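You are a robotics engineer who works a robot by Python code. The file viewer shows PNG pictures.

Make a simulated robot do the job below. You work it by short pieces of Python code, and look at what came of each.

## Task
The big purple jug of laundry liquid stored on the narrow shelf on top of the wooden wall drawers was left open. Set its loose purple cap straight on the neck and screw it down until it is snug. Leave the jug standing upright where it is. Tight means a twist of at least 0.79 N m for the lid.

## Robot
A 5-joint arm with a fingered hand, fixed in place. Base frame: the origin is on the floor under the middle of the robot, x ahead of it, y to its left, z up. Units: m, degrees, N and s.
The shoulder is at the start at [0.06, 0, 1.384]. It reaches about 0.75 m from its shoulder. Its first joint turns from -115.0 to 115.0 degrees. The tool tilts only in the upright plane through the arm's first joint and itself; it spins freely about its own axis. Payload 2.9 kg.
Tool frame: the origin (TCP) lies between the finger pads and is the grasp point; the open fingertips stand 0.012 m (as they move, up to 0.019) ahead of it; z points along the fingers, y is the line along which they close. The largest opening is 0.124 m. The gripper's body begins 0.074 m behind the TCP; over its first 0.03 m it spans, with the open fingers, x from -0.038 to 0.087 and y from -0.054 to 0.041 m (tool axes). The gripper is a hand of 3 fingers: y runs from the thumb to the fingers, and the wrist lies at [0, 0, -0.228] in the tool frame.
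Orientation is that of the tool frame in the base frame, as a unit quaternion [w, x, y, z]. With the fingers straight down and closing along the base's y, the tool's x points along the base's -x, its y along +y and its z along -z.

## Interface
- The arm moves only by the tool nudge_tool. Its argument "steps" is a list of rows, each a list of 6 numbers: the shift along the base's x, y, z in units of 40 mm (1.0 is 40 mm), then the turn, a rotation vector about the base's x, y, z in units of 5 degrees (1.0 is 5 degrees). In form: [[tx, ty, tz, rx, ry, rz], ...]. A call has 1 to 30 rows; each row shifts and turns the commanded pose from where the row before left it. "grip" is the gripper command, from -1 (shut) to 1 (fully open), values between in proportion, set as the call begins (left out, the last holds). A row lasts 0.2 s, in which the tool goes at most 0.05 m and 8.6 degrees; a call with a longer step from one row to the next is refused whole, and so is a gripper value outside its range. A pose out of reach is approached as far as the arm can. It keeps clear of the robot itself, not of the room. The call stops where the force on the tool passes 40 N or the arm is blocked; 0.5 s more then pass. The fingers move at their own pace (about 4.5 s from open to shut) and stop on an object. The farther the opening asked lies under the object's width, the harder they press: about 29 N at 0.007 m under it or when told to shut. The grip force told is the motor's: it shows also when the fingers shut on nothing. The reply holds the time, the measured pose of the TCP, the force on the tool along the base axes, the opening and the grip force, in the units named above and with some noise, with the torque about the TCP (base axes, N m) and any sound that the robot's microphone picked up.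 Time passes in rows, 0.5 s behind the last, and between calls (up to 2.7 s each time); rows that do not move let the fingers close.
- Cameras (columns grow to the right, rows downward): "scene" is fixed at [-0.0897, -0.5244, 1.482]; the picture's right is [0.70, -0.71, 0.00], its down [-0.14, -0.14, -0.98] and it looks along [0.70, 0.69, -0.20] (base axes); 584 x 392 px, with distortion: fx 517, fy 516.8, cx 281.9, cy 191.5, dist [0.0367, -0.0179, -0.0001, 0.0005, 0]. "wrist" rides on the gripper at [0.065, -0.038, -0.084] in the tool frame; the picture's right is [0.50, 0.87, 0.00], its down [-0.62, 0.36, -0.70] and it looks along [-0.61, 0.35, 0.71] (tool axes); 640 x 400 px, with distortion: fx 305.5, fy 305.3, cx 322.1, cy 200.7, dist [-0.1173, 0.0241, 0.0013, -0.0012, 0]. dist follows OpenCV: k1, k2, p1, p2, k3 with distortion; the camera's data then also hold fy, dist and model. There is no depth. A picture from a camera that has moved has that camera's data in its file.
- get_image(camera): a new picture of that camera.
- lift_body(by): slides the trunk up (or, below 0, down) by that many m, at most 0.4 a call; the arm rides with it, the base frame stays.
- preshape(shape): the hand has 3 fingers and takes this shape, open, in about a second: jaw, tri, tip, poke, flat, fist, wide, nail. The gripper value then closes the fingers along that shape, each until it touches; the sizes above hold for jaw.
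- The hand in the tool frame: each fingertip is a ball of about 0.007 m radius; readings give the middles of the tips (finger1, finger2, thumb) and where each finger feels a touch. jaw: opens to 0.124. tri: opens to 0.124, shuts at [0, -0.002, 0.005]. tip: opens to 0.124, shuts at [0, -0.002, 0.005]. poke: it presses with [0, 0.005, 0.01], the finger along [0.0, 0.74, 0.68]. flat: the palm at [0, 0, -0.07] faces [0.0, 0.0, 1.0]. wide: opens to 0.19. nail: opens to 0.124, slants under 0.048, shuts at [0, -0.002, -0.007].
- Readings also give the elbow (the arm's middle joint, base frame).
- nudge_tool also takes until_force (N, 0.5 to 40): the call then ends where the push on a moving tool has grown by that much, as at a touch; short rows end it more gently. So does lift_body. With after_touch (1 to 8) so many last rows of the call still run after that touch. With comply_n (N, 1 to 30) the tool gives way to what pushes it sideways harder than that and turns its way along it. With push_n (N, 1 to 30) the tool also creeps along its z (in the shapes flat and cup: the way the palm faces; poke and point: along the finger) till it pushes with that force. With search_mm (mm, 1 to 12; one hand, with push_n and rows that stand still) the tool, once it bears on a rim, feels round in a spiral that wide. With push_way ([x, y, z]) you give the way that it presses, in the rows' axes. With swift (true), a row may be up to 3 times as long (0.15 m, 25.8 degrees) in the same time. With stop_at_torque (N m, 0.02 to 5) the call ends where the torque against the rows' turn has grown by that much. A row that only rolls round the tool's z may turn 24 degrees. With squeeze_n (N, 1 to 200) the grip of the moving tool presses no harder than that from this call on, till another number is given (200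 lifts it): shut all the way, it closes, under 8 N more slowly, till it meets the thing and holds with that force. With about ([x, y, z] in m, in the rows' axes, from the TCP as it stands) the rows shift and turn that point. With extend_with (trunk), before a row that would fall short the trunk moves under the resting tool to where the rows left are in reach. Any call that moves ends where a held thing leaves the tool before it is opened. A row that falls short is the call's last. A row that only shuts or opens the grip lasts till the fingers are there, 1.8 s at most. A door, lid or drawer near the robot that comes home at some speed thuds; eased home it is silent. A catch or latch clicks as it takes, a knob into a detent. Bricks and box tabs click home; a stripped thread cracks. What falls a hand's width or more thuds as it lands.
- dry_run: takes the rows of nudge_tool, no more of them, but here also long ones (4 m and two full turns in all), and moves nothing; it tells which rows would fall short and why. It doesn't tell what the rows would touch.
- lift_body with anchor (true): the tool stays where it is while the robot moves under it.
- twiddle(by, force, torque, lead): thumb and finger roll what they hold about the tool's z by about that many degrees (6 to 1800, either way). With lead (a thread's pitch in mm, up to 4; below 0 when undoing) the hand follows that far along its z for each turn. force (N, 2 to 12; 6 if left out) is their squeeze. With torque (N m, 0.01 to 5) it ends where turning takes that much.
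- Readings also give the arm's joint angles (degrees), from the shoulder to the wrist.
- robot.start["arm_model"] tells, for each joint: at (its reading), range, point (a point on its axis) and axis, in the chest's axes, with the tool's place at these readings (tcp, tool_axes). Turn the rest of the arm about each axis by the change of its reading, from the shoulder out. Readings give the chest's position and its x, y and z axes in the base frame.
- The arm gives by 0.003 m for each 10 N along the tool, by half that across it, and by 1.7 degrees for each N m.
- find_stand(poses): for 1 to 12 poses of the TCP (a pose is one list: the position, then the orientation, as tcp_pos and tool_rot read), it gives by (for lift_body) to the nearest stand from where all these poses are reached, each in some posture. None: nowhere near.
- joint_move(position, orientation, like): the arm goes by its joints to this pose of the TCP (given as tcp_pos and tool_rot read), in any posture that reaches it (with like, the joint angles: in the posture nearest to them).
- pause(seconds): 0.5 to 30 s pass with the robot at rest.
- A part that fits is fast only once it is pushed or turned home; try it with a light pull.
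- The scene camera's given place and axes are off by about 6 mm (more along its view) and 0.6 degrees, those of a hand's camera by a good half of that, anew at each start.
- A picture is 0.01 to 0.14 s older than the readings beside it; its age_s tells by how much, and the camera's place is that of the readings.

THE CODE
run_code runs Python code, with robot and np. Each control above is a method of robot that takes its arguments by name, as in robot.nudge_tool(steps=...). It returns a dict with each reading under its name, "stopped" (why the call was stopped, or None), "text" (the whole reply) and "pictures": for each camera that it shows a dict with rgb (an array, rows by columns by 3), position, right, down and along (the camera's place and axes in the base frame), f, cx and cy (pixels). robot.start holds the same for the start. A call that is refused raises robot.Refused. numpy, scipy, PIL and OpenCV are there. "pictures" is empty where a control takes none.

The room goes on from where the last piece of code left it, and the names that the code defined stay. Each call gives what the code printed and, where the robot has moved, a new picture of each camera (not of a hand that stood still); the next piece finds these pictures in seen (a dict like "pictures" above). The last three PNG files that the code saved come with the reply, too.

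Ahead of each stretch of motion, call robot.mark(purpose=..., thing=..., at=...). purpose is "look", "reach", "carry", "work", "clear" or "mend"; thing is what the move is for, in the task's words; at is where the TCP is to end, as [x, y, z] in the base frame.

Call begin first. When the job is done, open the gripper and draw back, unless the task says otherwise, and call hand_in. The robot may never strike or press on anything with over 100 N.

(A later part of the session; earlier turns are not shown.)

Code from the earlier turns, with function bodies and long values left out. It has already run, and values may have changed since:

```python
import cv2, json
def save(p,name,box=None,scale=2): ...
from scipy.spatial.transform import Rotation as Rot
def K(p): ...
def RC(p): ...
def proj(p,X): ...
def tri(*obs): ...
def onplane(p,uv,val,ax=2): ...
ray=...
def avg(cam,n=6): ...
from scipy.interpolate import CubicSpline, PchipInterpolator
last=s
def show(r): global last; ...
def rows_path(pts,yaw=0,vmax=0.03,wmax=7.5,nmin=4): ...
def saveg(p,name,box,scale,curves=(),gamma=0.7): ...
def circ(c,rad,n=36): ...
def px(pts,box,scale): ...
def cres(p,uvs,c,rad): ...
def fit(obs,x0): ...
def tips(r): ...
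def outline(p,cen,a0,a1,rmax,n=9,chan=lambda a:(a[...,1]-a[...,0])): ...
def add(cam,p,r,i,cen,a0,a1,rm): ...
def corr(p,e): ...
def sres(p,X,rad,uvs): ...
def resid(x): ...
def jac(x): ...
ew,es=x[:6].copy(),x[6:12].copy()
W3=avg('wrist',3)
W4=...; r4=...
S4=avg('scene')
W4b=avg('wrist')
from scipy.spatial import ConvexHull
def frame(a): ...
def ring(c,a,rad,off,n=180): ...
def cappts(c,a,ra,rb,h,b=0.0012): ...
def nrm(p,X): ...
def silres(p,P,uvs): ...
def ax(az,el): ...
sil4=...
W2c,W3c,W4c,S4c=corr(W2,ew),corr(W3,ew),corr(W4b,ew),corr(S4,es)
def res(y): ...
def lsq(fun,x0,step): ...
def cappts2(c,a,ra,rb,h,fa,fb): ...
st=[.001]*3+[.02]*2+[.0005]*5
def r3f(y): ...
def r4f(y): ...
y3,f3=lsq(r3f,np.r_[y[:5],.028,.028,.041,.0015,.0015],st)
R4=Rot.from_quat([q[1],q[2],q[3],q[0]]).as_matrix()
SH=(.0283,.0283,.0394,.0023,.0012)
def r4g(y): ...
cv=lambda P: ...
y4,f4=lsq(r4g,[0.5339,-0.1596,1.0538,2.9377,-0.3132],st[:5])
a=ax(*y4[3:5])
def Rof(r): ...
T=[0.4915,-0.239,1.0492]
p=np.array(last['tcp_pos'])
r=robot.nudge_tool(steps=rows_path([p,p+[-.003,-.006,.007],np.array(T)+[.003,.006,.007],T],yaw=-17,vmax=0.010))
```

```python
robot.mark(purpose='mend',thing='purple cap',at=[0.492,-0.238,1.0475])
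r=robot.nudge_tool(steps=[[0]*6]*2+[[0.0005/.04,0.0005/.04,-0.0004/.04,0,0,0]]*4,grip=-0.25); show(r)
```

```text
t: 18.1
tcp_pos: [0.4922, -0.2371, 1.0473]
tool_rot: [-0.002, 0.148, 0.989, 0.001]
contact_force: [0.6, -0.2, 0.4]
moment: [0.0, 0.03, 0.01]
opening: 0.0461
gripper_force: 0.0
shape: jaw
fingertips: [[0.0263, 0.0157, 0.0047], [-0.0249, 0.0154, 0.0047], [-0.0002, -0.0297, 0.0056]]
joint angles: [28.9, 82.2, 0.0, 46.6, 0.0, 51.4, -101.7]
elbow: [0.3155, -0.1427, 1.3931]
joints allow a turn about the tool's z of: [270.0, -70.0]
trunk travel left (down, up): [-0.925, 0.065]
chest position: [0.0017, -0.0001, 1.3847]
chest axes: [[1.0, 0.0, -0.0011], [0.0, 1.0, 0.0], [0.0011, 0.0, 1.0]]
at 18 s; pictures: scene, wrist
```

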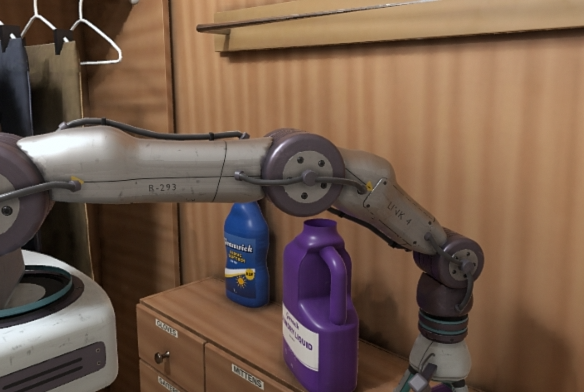

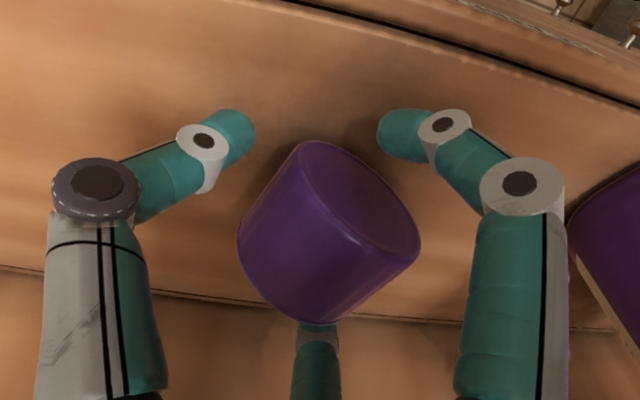

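```python
from scipy import ndimage as ni
def capsil(p,seed,n=50):
    a=np.asarray(p['rgb'],float);R_,G_,B_=a[...,0],a[...,1],a[...,2]
    m=(B_>G_*0.93)&(R_>G_*1.15)
    m=ni.binary_opening(m,iterations=2);L,_=ni.label(m);m=ni.binary_fill_holes(L==L[int(seed[1]),int(seed[0])])
    bad=ni.binary_dilation(ni.binary_opening(R_<G_*1.2,iterations=1),iterations=5)
    cnt=max(cv2.findContours(m.astype(np.uint8),cv2.RETR_EXTERNAL,cv2.CHAIN_APPROX_NONE)[0],key=len)[:,0]
    hull=cv2.convexHull(cnt)
    cnt=np.array([c for c in cnt if not bad[c[1],c[0]] and cv2.pointPolygonTest(hull,(float(c[0]),float(c[1])),True)<1.5 and 2<c[0]<a.shape[1]-3 and 2<c[1]<a.shape[0]-3],float)
    cen=cnt.mean(0);cnt+=0.5*(cnt-cen)/np.linalg.norm(cnt-cen,axis=1)[:,None]
    return cnt[np.linspace(0,len(cnt)-1,n).astype(int)]
def capfit(W,seed,inits,name='a.png',sil=None):
    Wc=corr(W,ew);sil=capsil(W,seed) if sil is None else sil
    U=nrm(Wc,np.array([sum(ray(Wc,uv)) for uv in sil]))
    def fun(y):
        H=ConvexHull(nrm(Wc,cappts2(y[:3],ax(*y[3:5]),*SH)));return (U@H.equations[:,:2].T+H.equations[:,2]).max(1)
    o=[lsq(fun,i,st[:5]) for i in inits];y,f=min(o,key=lambda t:np.sum(t[1]**2));a=ax(*y[3:5])
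    print('centre',y[:3],'az,el',np.degrees(y[3:5]),'rms',round(np.sqrt(np.mean(f**2)),2),'lowest',round(cappts2(y[:3],a,*SH)[:,2].min(),4))
    saveg(W,name,(0,0,640,400),2,[proj(Wc,ring(y[:3],a,.0283,.0197,40)),proj(Wc,ring(y[:3],a,.0283,-.0197,40))])
    return y[:3],a
def rel(r,c,a):
    for P in tips(r):
        d=P-c;print('tip axial',round(d@a,4),'radial',round(np.linalg.norm(d-a*(d@a)),4),d)
r6=r;W6=avg('wrist',4)
c6,a6=capfit(W6,(320,240),[[.51,-.228,1.05,az,el] for az in (2.6,2.9) for el in (-.1,.1)]);rel(r6,c6,a6)
```

```text
centre [ 0.5131 -0.2281  1.0501] az,el [157.1486  -5.6659] rms 0.78 lowest 1.0202
tip axial 0.044 radial 0.0046 [-0.0414  0.0137 -0.0074]
tip axial -0.0067 radial 0.0084 [ 0.0074 -0.0016 -0.0076]
tip axial 0.0133 radial 0.0465 [-0.0294 -0.0375 -0.0085]
at 18 s; pictures: a.png
```

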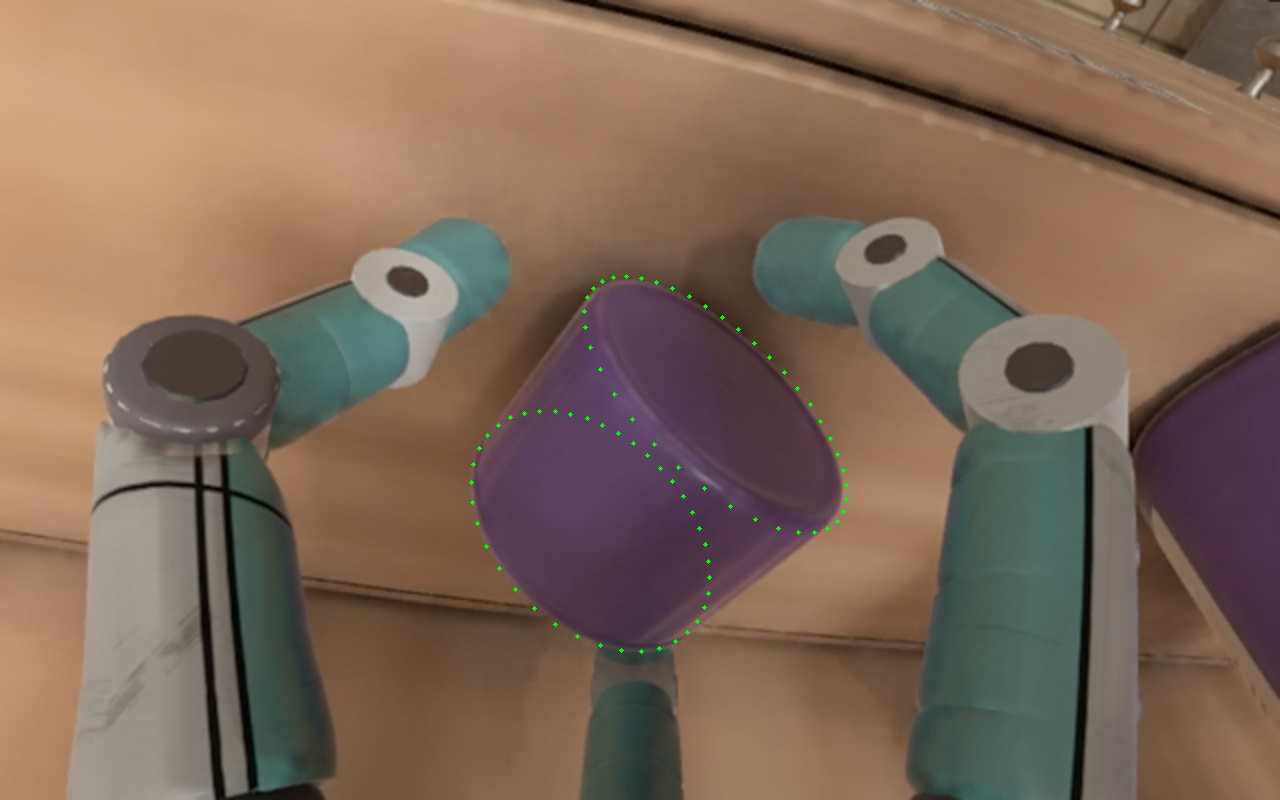

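```python
T=[0.506,-0.231,1.0473]
robot.mark(purpose='mend',thing='purple cap',at=T)
d=(np.array(T)-last['tcp_pos'])/.04/11
r=robot.nudge_tool(steps=[[0]*6]+[list(d)+[0,0,0]]*11,grip=0.8); show(r)
r7=r;W7=avg('wrist',4)
c7,a7=capfit(W7,(320,210),[[.513,-.228,1.05,az,el] for az in (2.6,2.9) for el in (-.1,.1)]);rel(r7,c7,a7)
```

```text
t: 21.6
tcp_pos: [0.5066, -0.232, 1.0471]
tool_rot: [-0.002, 0.148, 0.989, 0.001]
contact_force: [0.6, 0.2, -0.4]
moment: [-0.01, 0.03, 0.0]
opening: 0.1094
gripper_force: 0.0
shape: jaw
fingertips: [[0.0539, 0.0315, 0.0052], [-0.0547, 0.031, 0.0048], [0.0001, -0.0623, 0.0045]]
joint angles: [27.5, 85.6, 0.0, 37.9, 0.0, 56.5, -100.3]
elbow: [0.3222, -0.136, 1.3748]
joints allow a turn about the tool's z of: [270.0, -70.0]
trunk travel left (down, up): [-0.925, 0.065]
chest position: [0.0018, 0.0, 1.3847]
chest axes: [[1.0, 0.0, -0.0012], [0.0, 1.0, -0.0001], [0.0012, 0.0001, 1.0]]
centre [ 0.5191 -0.224   1.0485] az,el [158.6954   1.4531] rms 0.83 lowest 1.0198
tip axial 0.0647 radial 0.0174 [-0.0549  0.0379 -0.0064]
tip axial -0.0436 radial 0.0236 [ 0.0488  0.0057 -0.0064]
tip axial 0.0041 radial 0.0744 [-0.0309 -0.0675 -0.006 ]
at 22 s; pictures: scene, wrist, a.png
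```

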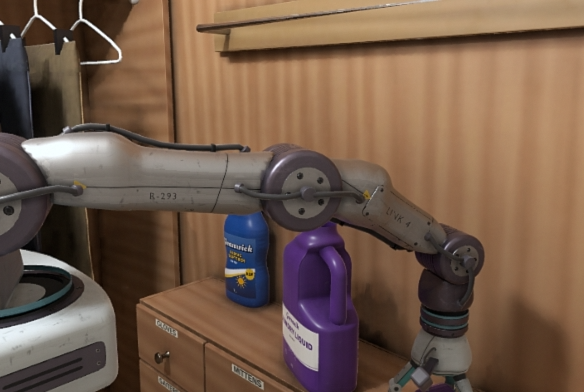

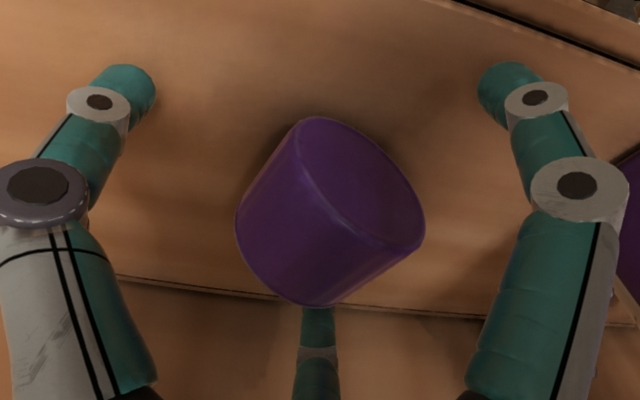

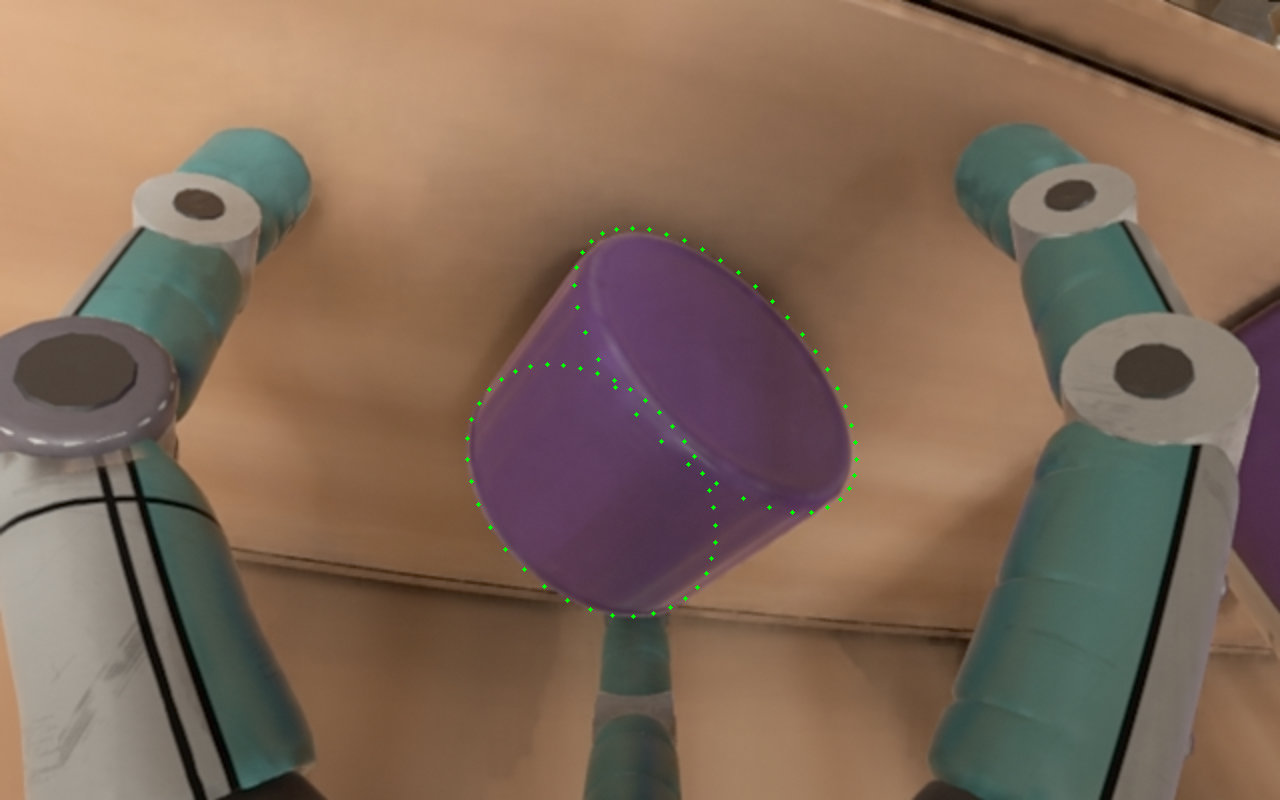

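```python
J1=np.array([0.062,-0.002]);R0=np.diag([-1.,1,-1])
def cyl_pose(th,rho,z,ph,j7):
    t=np.radians(th)
    R=(Rot.from_euler('z',-th,degrees=True)*Rot.from_euler('y',-ph,degrees=True)*Rot.from_euler('z',-(j7+90),degrees=True)).as_matrix()@R0
    return np.array([J1[0]+rho*np.cos(t),J1[1]-rho*np.sin(t),z]),R
def to_cyl(P):
    d=np.array(P[:2])-J1;return [np.degrees(np.arctan2(-d[1],d[0])),np.linalg.norm(d),P[2]]
def cyl_of(r):
    th,rho,z=to_cyl(r['tcp_pos']);R=Rot.from_euler('z',th,degrees=True).as_matrix()@Rof(r)
    return [th,rho,z,np.degrees(np.arctan2(R[0,2],-R[2,2])),r['joint angles'][6]]
def rows_cyl(wps,vmax=0.025,wmax=7,nmin=4):
    wps=np.array(wps,float);sc=np.array([0.0087/vmax,1/vmax,1/vmax,1/wmax,1/wmax])
    d=np.r_[0,np.cumsum(np.linalg.norm(np.diff(wps,axis=0)*sc,axis=1))]
    P=PchipInterpolator(d,wps)(np.linspace(0,d[-1],300));ps=[cyl_pose(*p) for p in P]
    dl=[max(np.linalg.norm(b[0]-a[0])/vmax,np.degrees(Rot.from_matrix(b[1]@a[1].T).magnitude())/wmax) for a,b in zip(ps[:-1],ps[1:])]
    L=np.r_[0,np.cumsum(dl)];n=int(max(nmin,np.ceil(1.25*L[-1])))
    w=np.sin(np.pi*(np.arange(n)+.5)/n)**0.4;u=np.r_[0,np.cumsum(w)]/w.sum()
    Q=np.array([np.interp(u*L[-1],L,P[:,i]) for i in range(5)]).T;ps=[cyl_pose(*p) for p in Q]
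    return [[float(v) for v in np.r_[(b[0]-a[0])/.04,Rot.from_matrix(b[1]@a[1].T).as_rotvec(degrees=True)/5]] for a,b in zip(ps[:-1],ps[1:])],ps
def handpts(rt):
    o=[]
    for u in ([.866,.5],[-.866,.5],[0,-1]):
        u=np.array(u);o+=[np.r_[u*rt,.005],np.r_[u*(rt+.004),-.008],np.r_[u*.058,-.037]]
    return np.array(o)
def capdist(P,c,a):
    d=P-c;x=np.abs(d@a)-.0197;rr=np.linalg.norm(d-np.outer(d@a,a),axis=1)-.0283
    return np.where((x<0)&(rr<0),np.maximum(x,rr),np.hypot(np.maximum(x,0),np.maximum(rr,0)))
cur=cyl_of(last);cc=to_cyl(c7);print(cur,cc)
rows,ps=rows_cyl([cur,[26.8,0.498,1.10,3,-103],[26,0.475,1.128,35,-138],[cc[0],0.445,1.085,72,-169]])
print(len(rows))
for p,R in ps:
    H=p+handpts(.062)@R.T;print(p,round(capdist(H,c7,a7).min()-.009,4),round(H[:,2].min()-.01-1.021,4),round(H[:,1].max()+.01,3))
print(robot.dry_run(steps=rows)['text'])
rows2,_=rows_cyl([[cc[0],0.445,1.085,72,-169],[cc[0],0.505,1.055,72,-169]])
print(robot.dry_run(steps=rows+rows2)['text'])
```

```text
[np.float64(27.353381524250498), np.float64(0.5005688364251215), 1.0471, np.float64(-0.25390696966330273), -100.3] [np.float64(25.90461116206059), np.float64(0.5081788967877984), np.float64(1.0485333111479225)]
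20
[ 0.5066 -0.232   1.0471] 0.0139 0.0109 -0.174
[ 0.5068 -0.2312  1.056 ] 0.0134 0.02 -0.173
[ 0.5069 -0.23    1.0699] 0.0127 0.0333 -0.172
[ 0.5069 -0.2284  1.0867] 0.017 0.0492 -0.171
[ 0.5061 -0.2256  1.1036] 0.0294 0.0633 -0.171
[ 0.5043 -0.2228  1.1114] 0.0386 0.067 -0.172
[ 0.5023 -0.2205  1.1166] 0.0464 0.0679 -0.174
[ 0.5    -0.2183  1.1206] 0.0532 0.0674 -0.172
[ 0.4976 -0.2162  1.1236] 0.0543 0.0661 -0.165
[ 0.495  -0.2142  1.1259] 0.0546 0.0642 -0.158
[ 0.4922 -0.2122  1.1274] 0.0544 0.0619 -0.151
[ 0.4891 -0.2103  1.128 ] 0.0538 0.0592 -0.145
[ 0.4857 -0.2085  1.1271] 0.0528 0.0556 -0.139
[ 0.4823 -0.2066  1.1244] 0.0515 0.051 -0.134
[ 0.4789 -0.2048  1.1202] 0.0502 0.0456 -0.13
[ 0.4754 -0.203   1.1148] 0.0489 0.0397 -0.127
[ 0.4721 -0.2013  1.1085] 0.0479 0.0336 -0.124
[ 0.469  -0.1997  1.1017] 0.0473 0.0276 -0.122
[ 0.4662 -0.1983  1.095 ] 0.0468 0.0219 -0.121
[ 0.4638 -0.1972  1.0891] 0.046 0.017 -0.12
[ 0.4623 -0.1964  1.085 ] 0.0457 0.0138 -0.119
every row is in reach
fingertips at the last pose, as now bent (base frame): [[0.435, -0.234, 1.045], [0.486, -0.141, 1.065], [0.478, -0.216, 1.142]]
every row is in reach
fingertips at the last pose, as now bent (base frame): [[0.489, -0.26, 1.015], [0.54, -0.167, 1.035], [0.532, -0.242, 1.112]]
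at 22 s; pictures: scene, wrist
```

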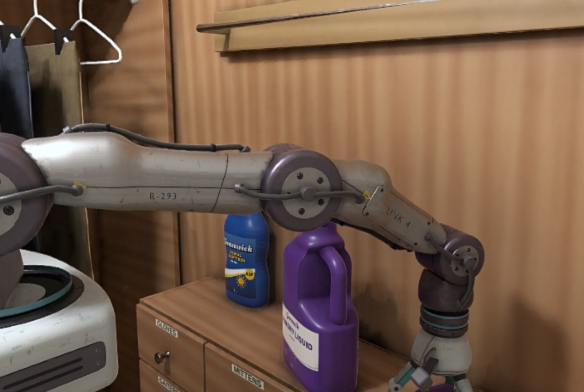

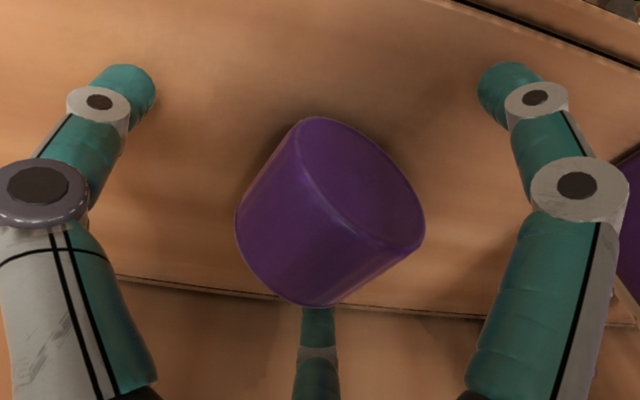

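```python
robot.mark(purpose='mend',thing='purple cap',at=[float(v) for v in ps[-1][0]])
r=robot.nudge_tool(steps=rows[:6]); show(r)
if r['stopped'] is None:
    r=robot.nudge_tool(steps=rows[6:],grip=0.35); show(r)
r8=r;W8=avg('wrist',4);S8=avg('scene',4);print(cyl_of(r))
sd_=proj(corr(W8,ew),c7)[0];print(sd_)
saveg(S8,'b.png',(230,250,470,392),5,[proj(corr(S8,es),tips(r8))])
c8,a8=capfit(W8,sd_,[list(c7)+[az,el] for az in (2.7,2.85) for el in (-.05,.05)]);rel(r8,c8,a8)
```

```text
t: 23.4
tcp_pos: [0.5009, -0.2198, 1.118]
tool_rot: [0.098, 0.029, 0.994, -0.046]
contact_force: [0.4, -0.2, 0.7]
moment: [-0.01, -0.01, -0.01]
opening: 0.1094
gripper_force: 0.0
shape: jaw
fingertips: [[0.0539, 0.0315, 0.0052], [-0.0547, 0.031, 0.0048], [0.0001, -0.0623, 0.0045]]
joint angles: [26.6, 61.6, 0.0, 79.2, 0.0, 26.7, -113.3]
elbow: [0.3053, -0.1237, 1.5008]
joints allow a turn about the tool's z of: [280.0, -60.0]
trunk travel left (down, up): [-0.925, 0.065]
chest position: [0.0015, 0.0002, 1.3847]
chest axes: [[1.0, 0.0, -0.0009], [0.0, 1.0, -0.0002], [0.0009, 0.0002, 1.0]]
t: 27.1
tcp_pos: [0.4615, -0.1946, 1.0862]
tool_rot: [0.357, -0.363, 0.722, -0.468]
contact_force: [-0.7, 0.9, 0.7]
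moment: [-0.01, 0.0, -0.02]
opening: 0.0811
gripper_force: 0.0
shape: jaw
fingertips: [[0.0414, 0.0241, 0.0054], [-0.0418, 0.0241, 0.0047], [0.0002, -0.0491, 0.0052]]
joint angles: [26.0, 85.4, 0.0, 120.1, 0.0, -97.7, -169.3]
elbow: [0.328, -0.1299, 1.3746]
joints allow a turn about the tool's z of: [340.0, 0.0]
trunk travel left (down, up): [-0.925, 0.065]
chest position: [0.0012, 0.0004, 1.3847]
chest axes: [[1.0, 0.0, -0.0007], [0.0, 1.0, -0.0003], [0.0007, 0.0003, 1.0]]
[np.float64(25.73883813182044), np.float64(0.4435031116012604), 1.0862, np.float64(72.1378651720082), -169.3]
[347.7976  91.2943]
centre [ 0.5155 -0.2223  1.0491] az,el [157.6391  -1.1355] rms 0.76 lowest 1.0205
tip axial 0.0671 radial 0.0315 [-0.0739 -0.0029  0.0056]
tip axial 0.0576 radial 0.055 [-0.0344  0.0688  0.0204]
tip axial 0.0397 radial 0.0824 [-0.0403  0.0107  0.0814]
at 27 s; pictures: scene, wrist, b.png, a.png
```

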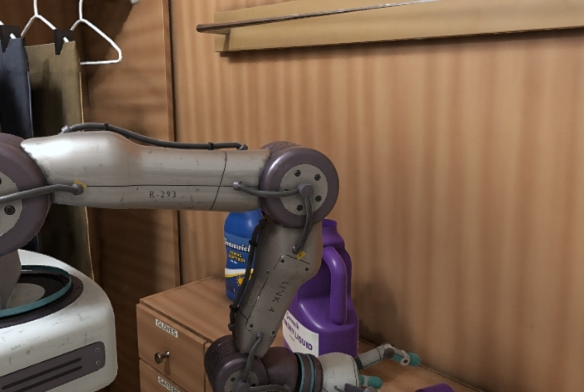

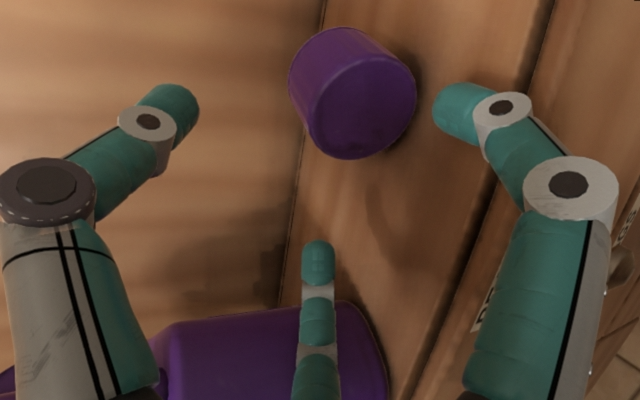

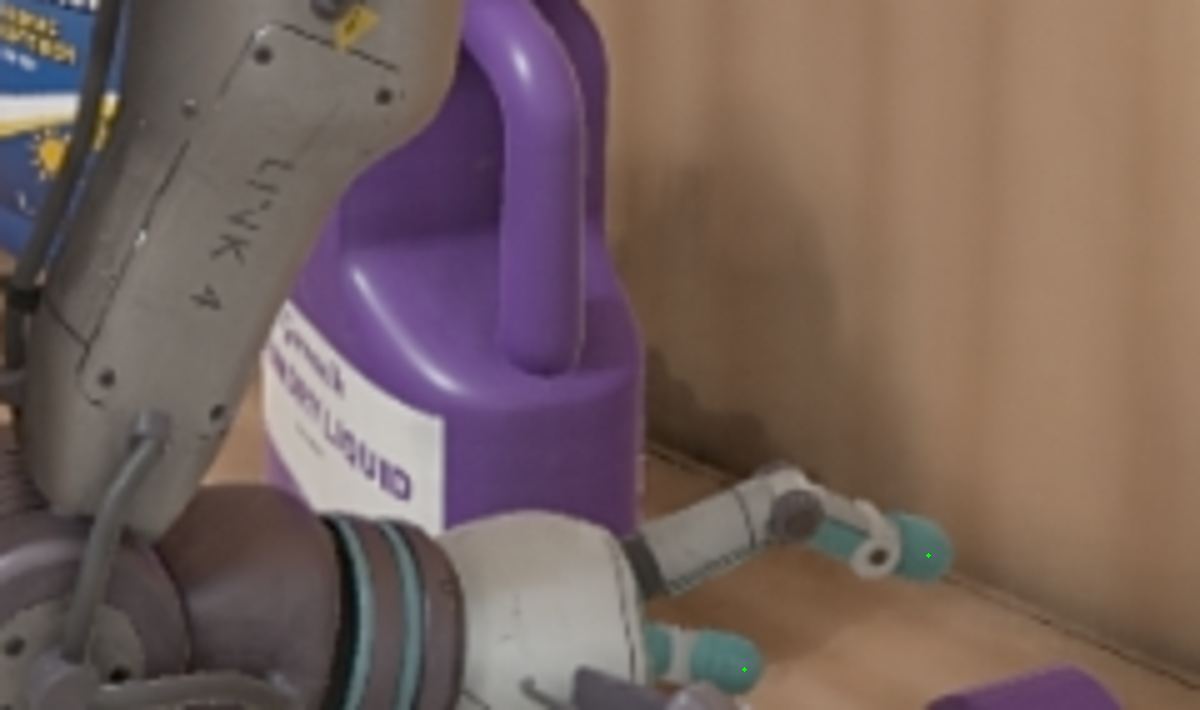

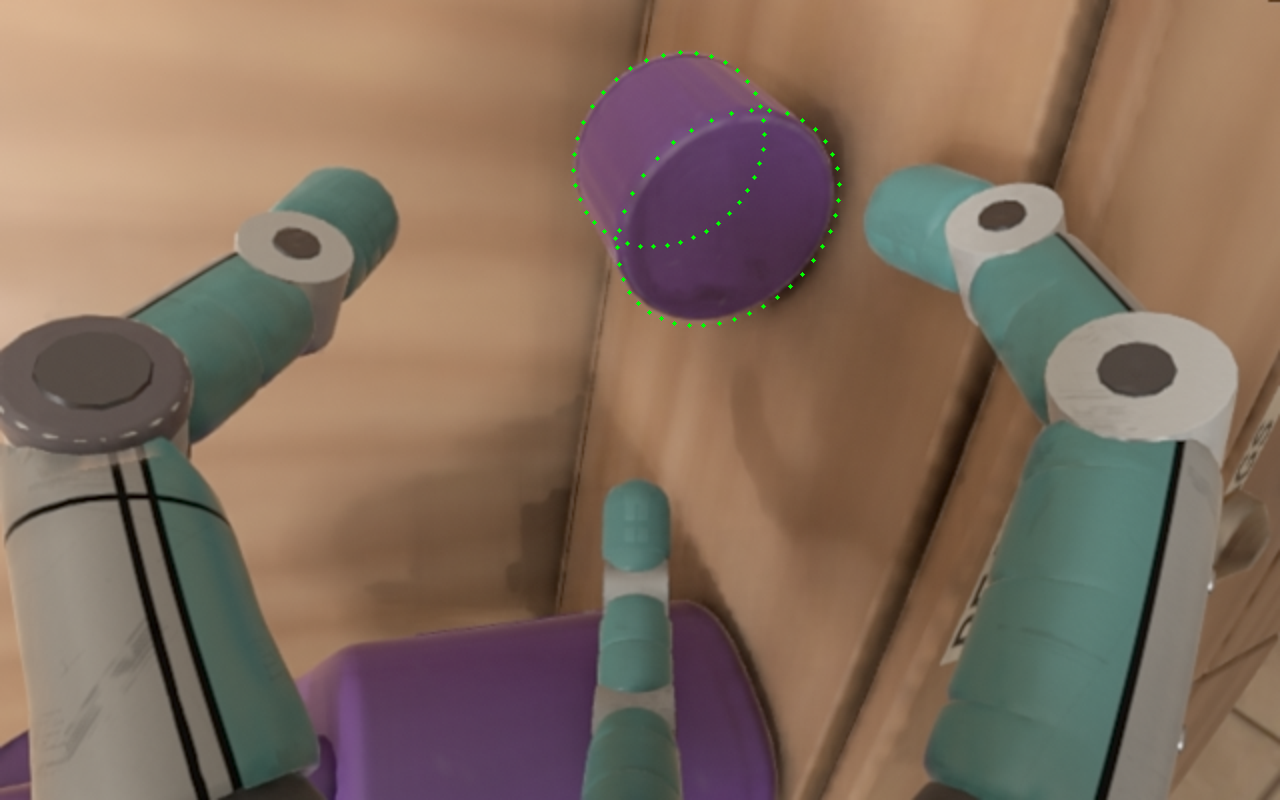

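```python
cm=(c7+c8)/2;cc=to_cyl(cm);cur=cyl_of(last)
goal=[cc[0]+0.25,cc[1]-0.005,1.0645,cur[3],cur[4]]
rows,ps=rows_cyl([cur,[goal[0],0.475,1.0665,cur[3],cur[4]],goal],vmax=0.006)
print(len(rows),robot.dry_run(steps=rows)['text'])
print(min(capdist(p+handpts(.048)@R.T,cm,a8).min() for p,R in ps)-.0075)
robot.mark(purpose='mend',thing='purple cap',at=[float(v) for v in ps[-1][0]])
r=robot.nudge_tool(steps=rows,until_force=5); show(r)
r9=r;W9=avg('wrist',4);print(cyl_of(r),goal)
c9,a9=capfit(W9,proj(corr(W9,ew),cm)[0],[list(cm)+[az,el] for az in (2.7,2.85) for el in (-.05,.05)]);rel(r9,c9,a9)
```

```text
14 every row is in reach
fingertips at the last pose, as now bent (base frame): [[0.492, -0.254, 1.032], [0.533, -0.182, 1.047], [0.526, -0.24, 1.108]]
0.00461315632721903
t: 30.3
tcp_pos: [0.5115, -0.222, 1.0635]
tool_rot: [0.357, -0.359, 0.724, -0.469]
contact_force: [0.2, 1.1, 0.5]
moment: [-0.01, -0.02, -0.05]
opening: 0.0811
gripper_force: 0.1
shape: jaw
fingertips: [[0.0414, 0.0241, 0.0054], [-0.0418, 0.0241, 0.0047], [0.0002, -0.0491, 0.0052]]
joint angles: [26.3, 88.1, 0.0, 102.5, 0.0, -82.8, -169.0]
elbow: [0.3231, -0.1307, 1.3617]
joints allow a turn about the tool's z of: [340.0, 0.0]
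trunk travel left (down, up): [-0.925, 0.065]
chest position: [0.0014, 0.0003, 1.3847]
chest axes: [[1.0, 0.0, -0.0009], [0.0, 1.0, -0.0003], [0.0009, 0.0003, 1.0]]
[np.float64(26.078637567763923), np.float64(0.5004500474572862), 1.0635, np.float64(72.21130900704719), -169.0] [np.float64(26.15897949525727), np.float64(0.501168840760644), 1.0645, np.float64(72.1378651720082), -169.3]
centre [ 0.5181 -0.2234  1.0488] az,el [158.2636   0.6652] rms 1.11 lowest 1.0203
tip axial 0.0138 radial 0.0405 [-0.0266 -0.0289 -0.017 ]
tip axial 0.0033 radial 0.0444 [ 0.0134  0.0424 -0.0018]
tip axial -0.0115 radial 0.0603 [ 0.0068 -0.0158  0.0589]
at 30 s; pictures: scene, wrist, a.png
```

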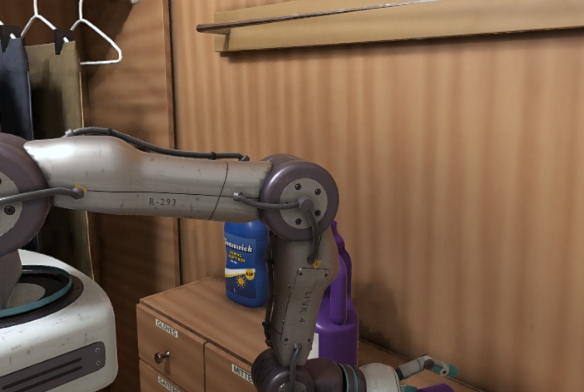

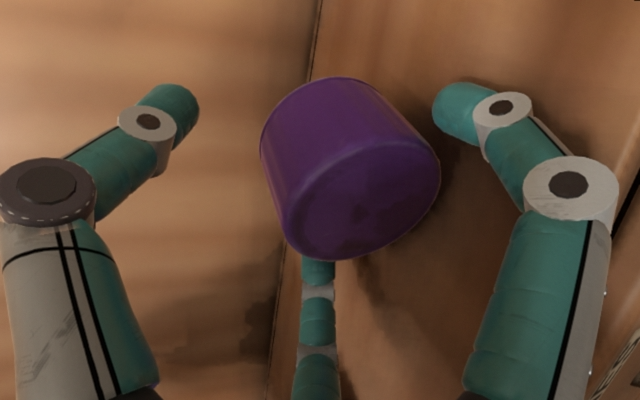

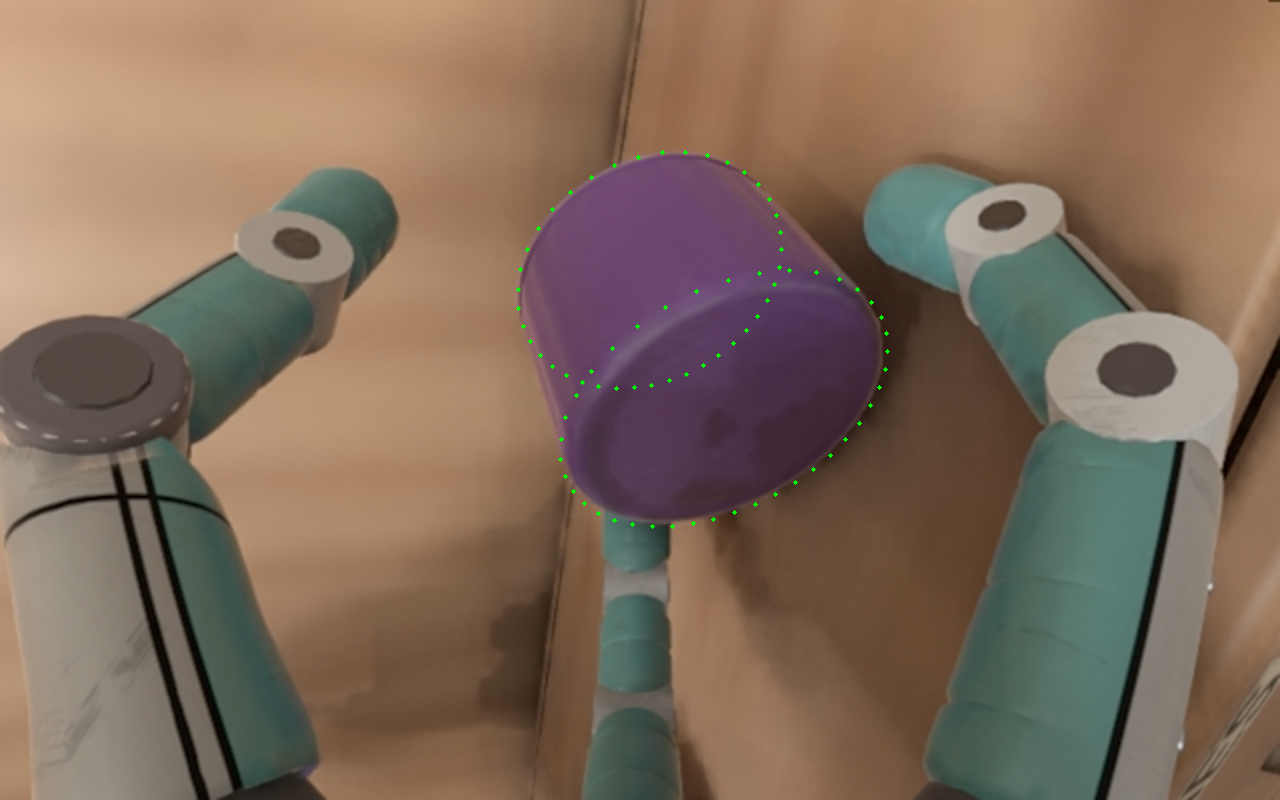

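```python
d=np.array([0.0027,-0.0016,-0.008])
robot.mark(purpose='mend',thing='purple cap',at=[float(v) for v in np.array(last['tcp_pos'])+d])
r=robot.nudge_tool(steps=[list(d/5/.04)+[0,0,0]]*5+[[0]*6]*5,grip=-1,squeeze_n=12); show(r)
r10=r;W10=avg('wrist',4)
c10,a10=capfit(W10,(330,180),[list(cm)+[az,el] for az in (2.65,2.85) for el in (0,.25)]);rel(r10,c10,a10)
print('in hand',Rof(r).T@(c10-r['tcp_pos']),Rof(r).T@a10)
```

```text
t: 32.5
tcp_pos: [0.5153, -0.2243, 1.0559]
tool_rot: [0.357, -0.359, 0.723, -0.469]
contact_force: [-1.0, -0.6, 1.0]
mean force: [0.12, 0.11, 0.75]
moment: [-0.02, -0.04, -0.02]
opening: 0.0514
gripper_force: 12.3
shape: jaw
fingertips: [[0.0295, 0.0176, 0.0042], [-0.0324, 0.0182, 0.0055], [-0.0001, -0.0269, 0.0035]]
touch: [[0.028, 0.0157, 0.0031], [-0.0279, 0.0175, 0.0052], [-0.0012, -0.0229, 0.0054]]
joint angles: [26.3, 89.4, 0.0, 100.0, 0.0, -81.7, -169.0]
elbow: [0.3234, -0.13, 1.3518]
joints allow a turn about the tool's z of: [340.0, 0.0]
trunk travel left (down, up): [-0.925, 0.065]
chest position: [0.0013, 0.0002, 1.3847]
chest axes: [[1.0, 0.0, -0.0008], [0.0, 1.0, -0.0002], [0.0008, 0.0002, 1.0]]
centre [ 0.5196 -0.223   1.0474] az,el [158.2079   1.2982] rms 1.26 lowest 1.0187
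tip axial 0.0081 radial 0.0318 [-0.0183 -0.023  -0.0146]
tip axial -0.0011 radial 0.0325 [ 0.0128  0.0296 -0.0044]
tip axial -0.0067 radial 0.0339 [ 0.0037 -0.0108  0.0326]
in hand [-0.0017  0.0075  0.0057] [ 0.1306  0.262  -0.9562]
at 32 s; pictures: scene, wrist, a.png
```

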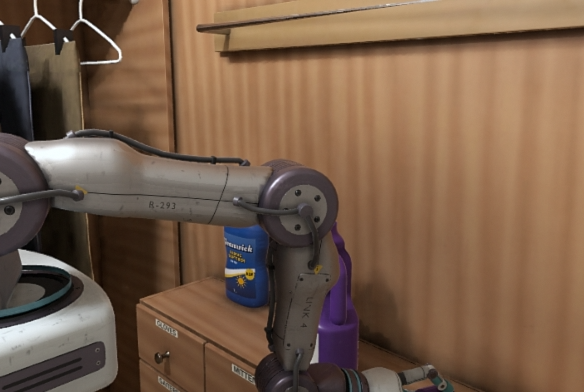

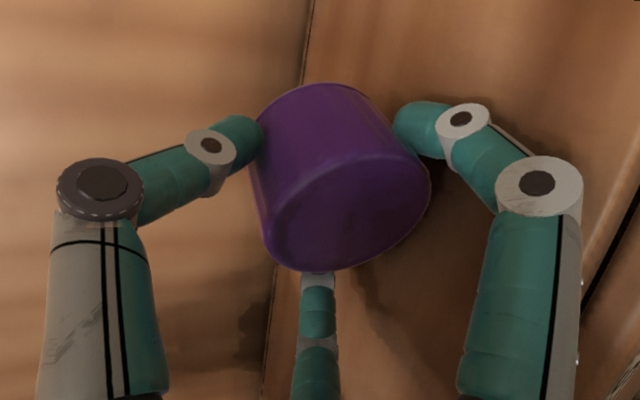

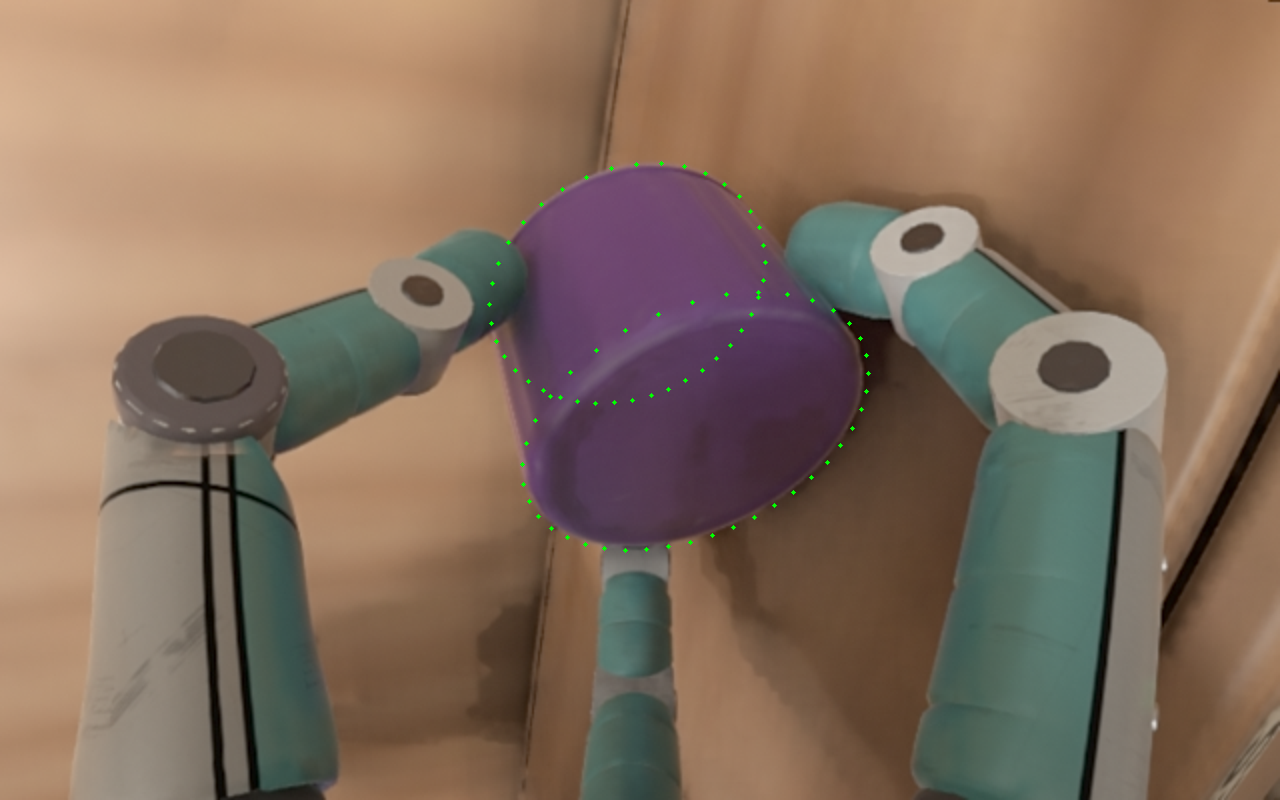

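```python
cur=cyl_of(last)
ch,ah=Rof(r10).T@(c10-r10['tcp_pos']),Rof(r10).T@a10
rows,ps=rows_cyl([cur,[26,0.503,1.078,68,-169],[25.6,0.495,1.085,25,-167],[25.5,0.488,1.066,0,-165]],vmax=0.015,wmax=6.5)
print(len(rows),robot.dry_run(steps=rows)['text']);print([round(cappts2(p+R@ch,R@ah,*SH)[:,2].min(),3) for p,R in ps])
robot.mark(purpose='mend',thing='purple cap',at=[float(ps[-1][0][0]),float(ps[-1][0][1]),1.054])
r=robot.nudge_tool(steps=rows); show(r)
r11=r;W11=avg('wrist',4)
aw=Rof(r)@ah;print(aw)
c11,a11=capfit(W11,(330,180),[list(np.array(r['tcp_pos'])+Rof(r)@ch)+[np.arctan2(aw[1],aw[0]),np.arcsin(aw[2])]]);rel(r,c11,a11)
```

```text
15 every row is in reach
fingertips at the last pose, as now bent (base frame): [[0.469, -0.224, 1.062], [0.509, -0.177, 1.061], [0.523, -0.23, 1.062]]
[np.float64(1.019), np.float64(1.025), np.float64(1.033), np.float64(1.04), np.float64(1.04), np.float64(1.041), np.float64(1.041), np.float64(1.041), np.float64(1.042), np.float64(1.043), np.float64(1.044), np.float64(1.043), np.float64(1.041), np.float64(1.038), np.float64(1.035), np.float64(1.034)]
t: 36.6
tcp_pos: [0.503, -0.212, 1.0661]
tool_rot: [-0.001, -0.417, 0.909, 0.0]
contact_force: [-0.4, 0.7, 0.5]
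moment: [0.0, 0.02, 0.0]
opening: 0.0513
gripper_force: 12.2
shape: jaw
fingertips: [[0.0303, 0.0167, 0.004], [-0.0324, 0.0182, 0.0055], [-0.0001, -0.0269, 0.0035]]
touch: [[0.0273, 0.0165, 0.0043], [-0.0279, 0.0173, 0.0051], [-0.0018, -0.0227, 0.0053]]
joint angles: [25.8, 77.9, 0.0, 51.6, 0.0, 50.5, -165.1]
elbow: [0.3276, -0.1307, 1.4153]
joints allow a turn about the tool's z of: [330.0, 0.0]
trunk travel left (down, up): [-0.925, 0.065]
chest position: [0.0018, 0.0001, 1.3847]
chest axes: [[1.0, 0.0, -0.0011], [0.0, 1.0, -0.0002], [0.0011, 0.0002, 1.0]]
[-0.282   0.0727  0.9567]
centre [ 0.4913 -0.2121  1.0849] az,el [350.0265  98.5653] rms 21.68 lowest 1.0614
tip axial -0.0197 radial 0.0264 [-0.0207 -0.0119 -0.0227]
tip axial -0.0259 radial 0.0403 [ 0.0191  0.0366 -0.0243]
tip axial -0.0272 radial 0.0331 [ 0.0322 -0.0173 -0.0223]
at 37 s; pictures: scene, wrist, a.png
```

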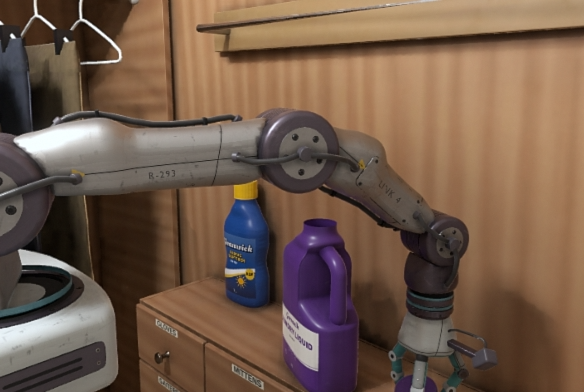

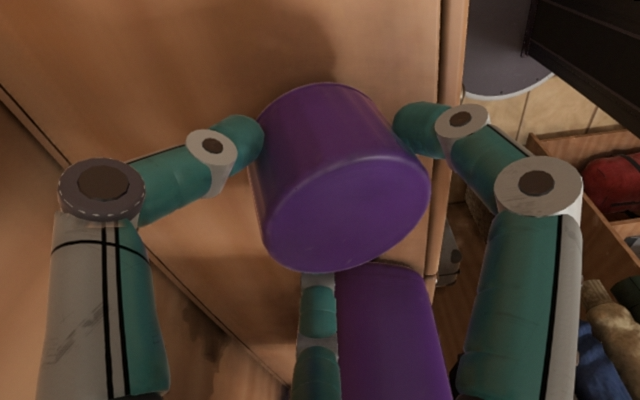

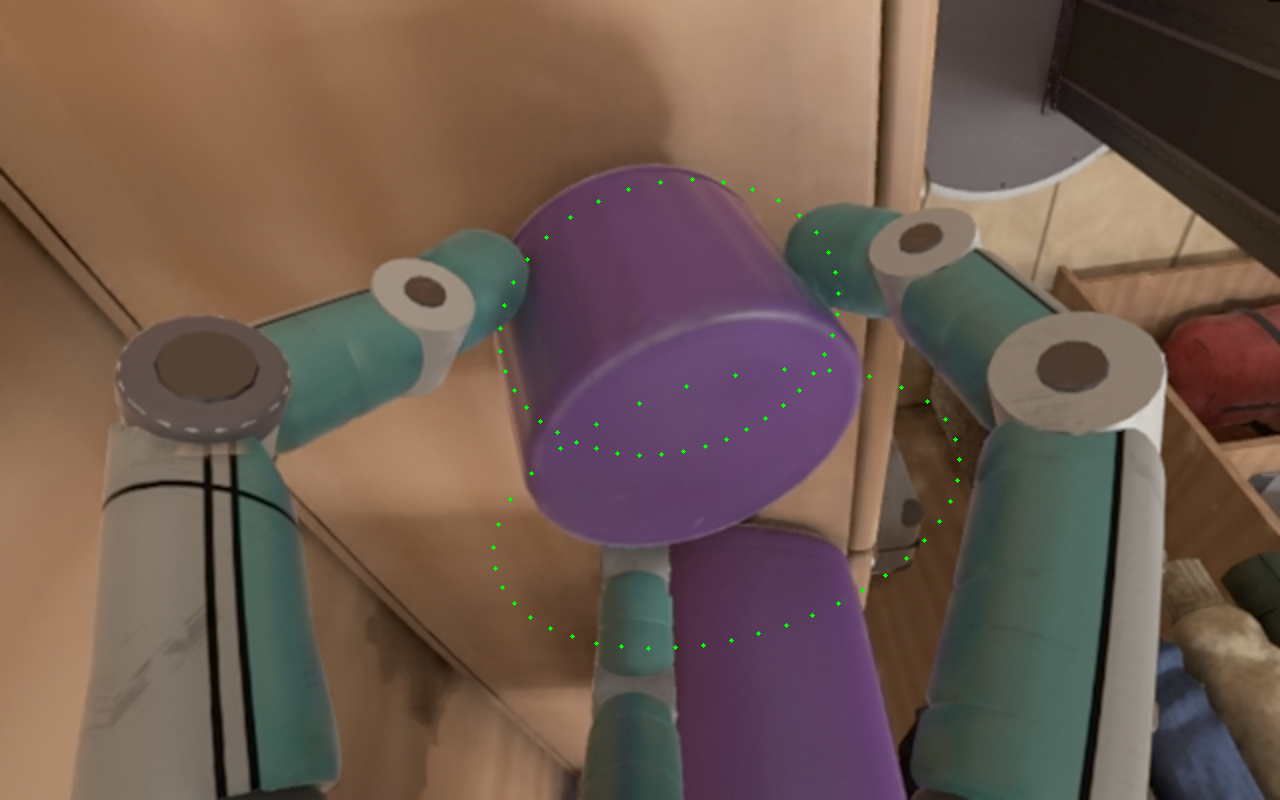

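```python
robot.mark(purpose='mend',thing='purple cap',at=[0.503,-0.212,1.053])
r=robot.nudge_tool(steps=[[0,0,-v/40,0,0,0] for v in (3,3,2.5,2,1.5,1,0.7)],until_force=3); show(r)
r=robot.nudge_tool(steps=[[0]*6],grip=0.25); show(r)
r12=r;W12=avg('wrist',4);W12c=corr(W12,ew)
p=np.array(r['tcp_pos'])
saveg(W12,'a.png',(190,70,450,300),5,[proj(W12c,circ([p[0],p[1],1.0205],.0283)),proj(W12c,circ([p[0],p[1],1.06],.0283))])
```

```text
t: 38.5
tcp_pos: [0.5032, -0.2121, 1.0524]
tool_rot: [-0.001, -0.417, 0.909, 0.0]
contact_force: [-0.7, -0.3, 0.1]
moment: [0.02, -0.02, -0.02]
opening: 0.0514
gripper_force: 12.4
shape: jaw
fingertips: [[0.0299, 0.0179, 0.0045], [-0.0322, 0.0178, 0.0047], [-0.0001, -0.0269, 0.0035]]
touch: [[0.0267, 0.0155, 0.0038], [-0.0279, 0.0174, 0.0043], [-0.0013, -0.0235, 0.0052]]
joint angles: [25.7, 80.5, 0.0, 49.3, 0.0, 50.2, -165.0]
elbow: [0.3282, -0.1279, 1.3971]
joints allow a turn about the tool's z of: [330.0, 0.0]
trunk travel left (down, up): [-0.925, 0.065]
chest position: [0.0018, 0.0001, 1.3847]
chest axes: [[1.0, 0.0, -0.0012], [0.0, 1.0, -0.0001], [0.0012, 0.0001, 1.0]]
t: 39.7
tcp_pos: [0.5034, -0.212, 1.0524]
tool_rot: [-0.001, -0.417, 0.909, 0.0]
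contact_force: [0.2, -0.3, 0.0]
mean force: [0.09, 0.0, -0.07]
moment: [-0.03, -0.02, 0.02]
opening: 0.0774
gripper_force: 0.0
shape: jaw
fingertips: [[0.0399, 0.0234, 0.0046], [-0.0393, 0.0235, 0.0049], [-0.0005, -0.0446, 0.0051]]
joint angles: [25.7, 80.6, 0.0, 49.2, 0.0, 50.3, -165.0]
elbow: [0.3282, -0.1279, 1.3971]
joints allow a turn about the tool's z of: [330.0, 0.0]
trunk travel left (down, up): [-0.925, 0.065]
chest position: [0.0018, 0.0001, 1.3847]
chest axes: [[1.0, 0.0, -0.0011], [0.0, 1.0, -0.0001], [0.0011, 0.0001, 1.0]]
at 40 s; pictures: scene, wrist, a.png
```

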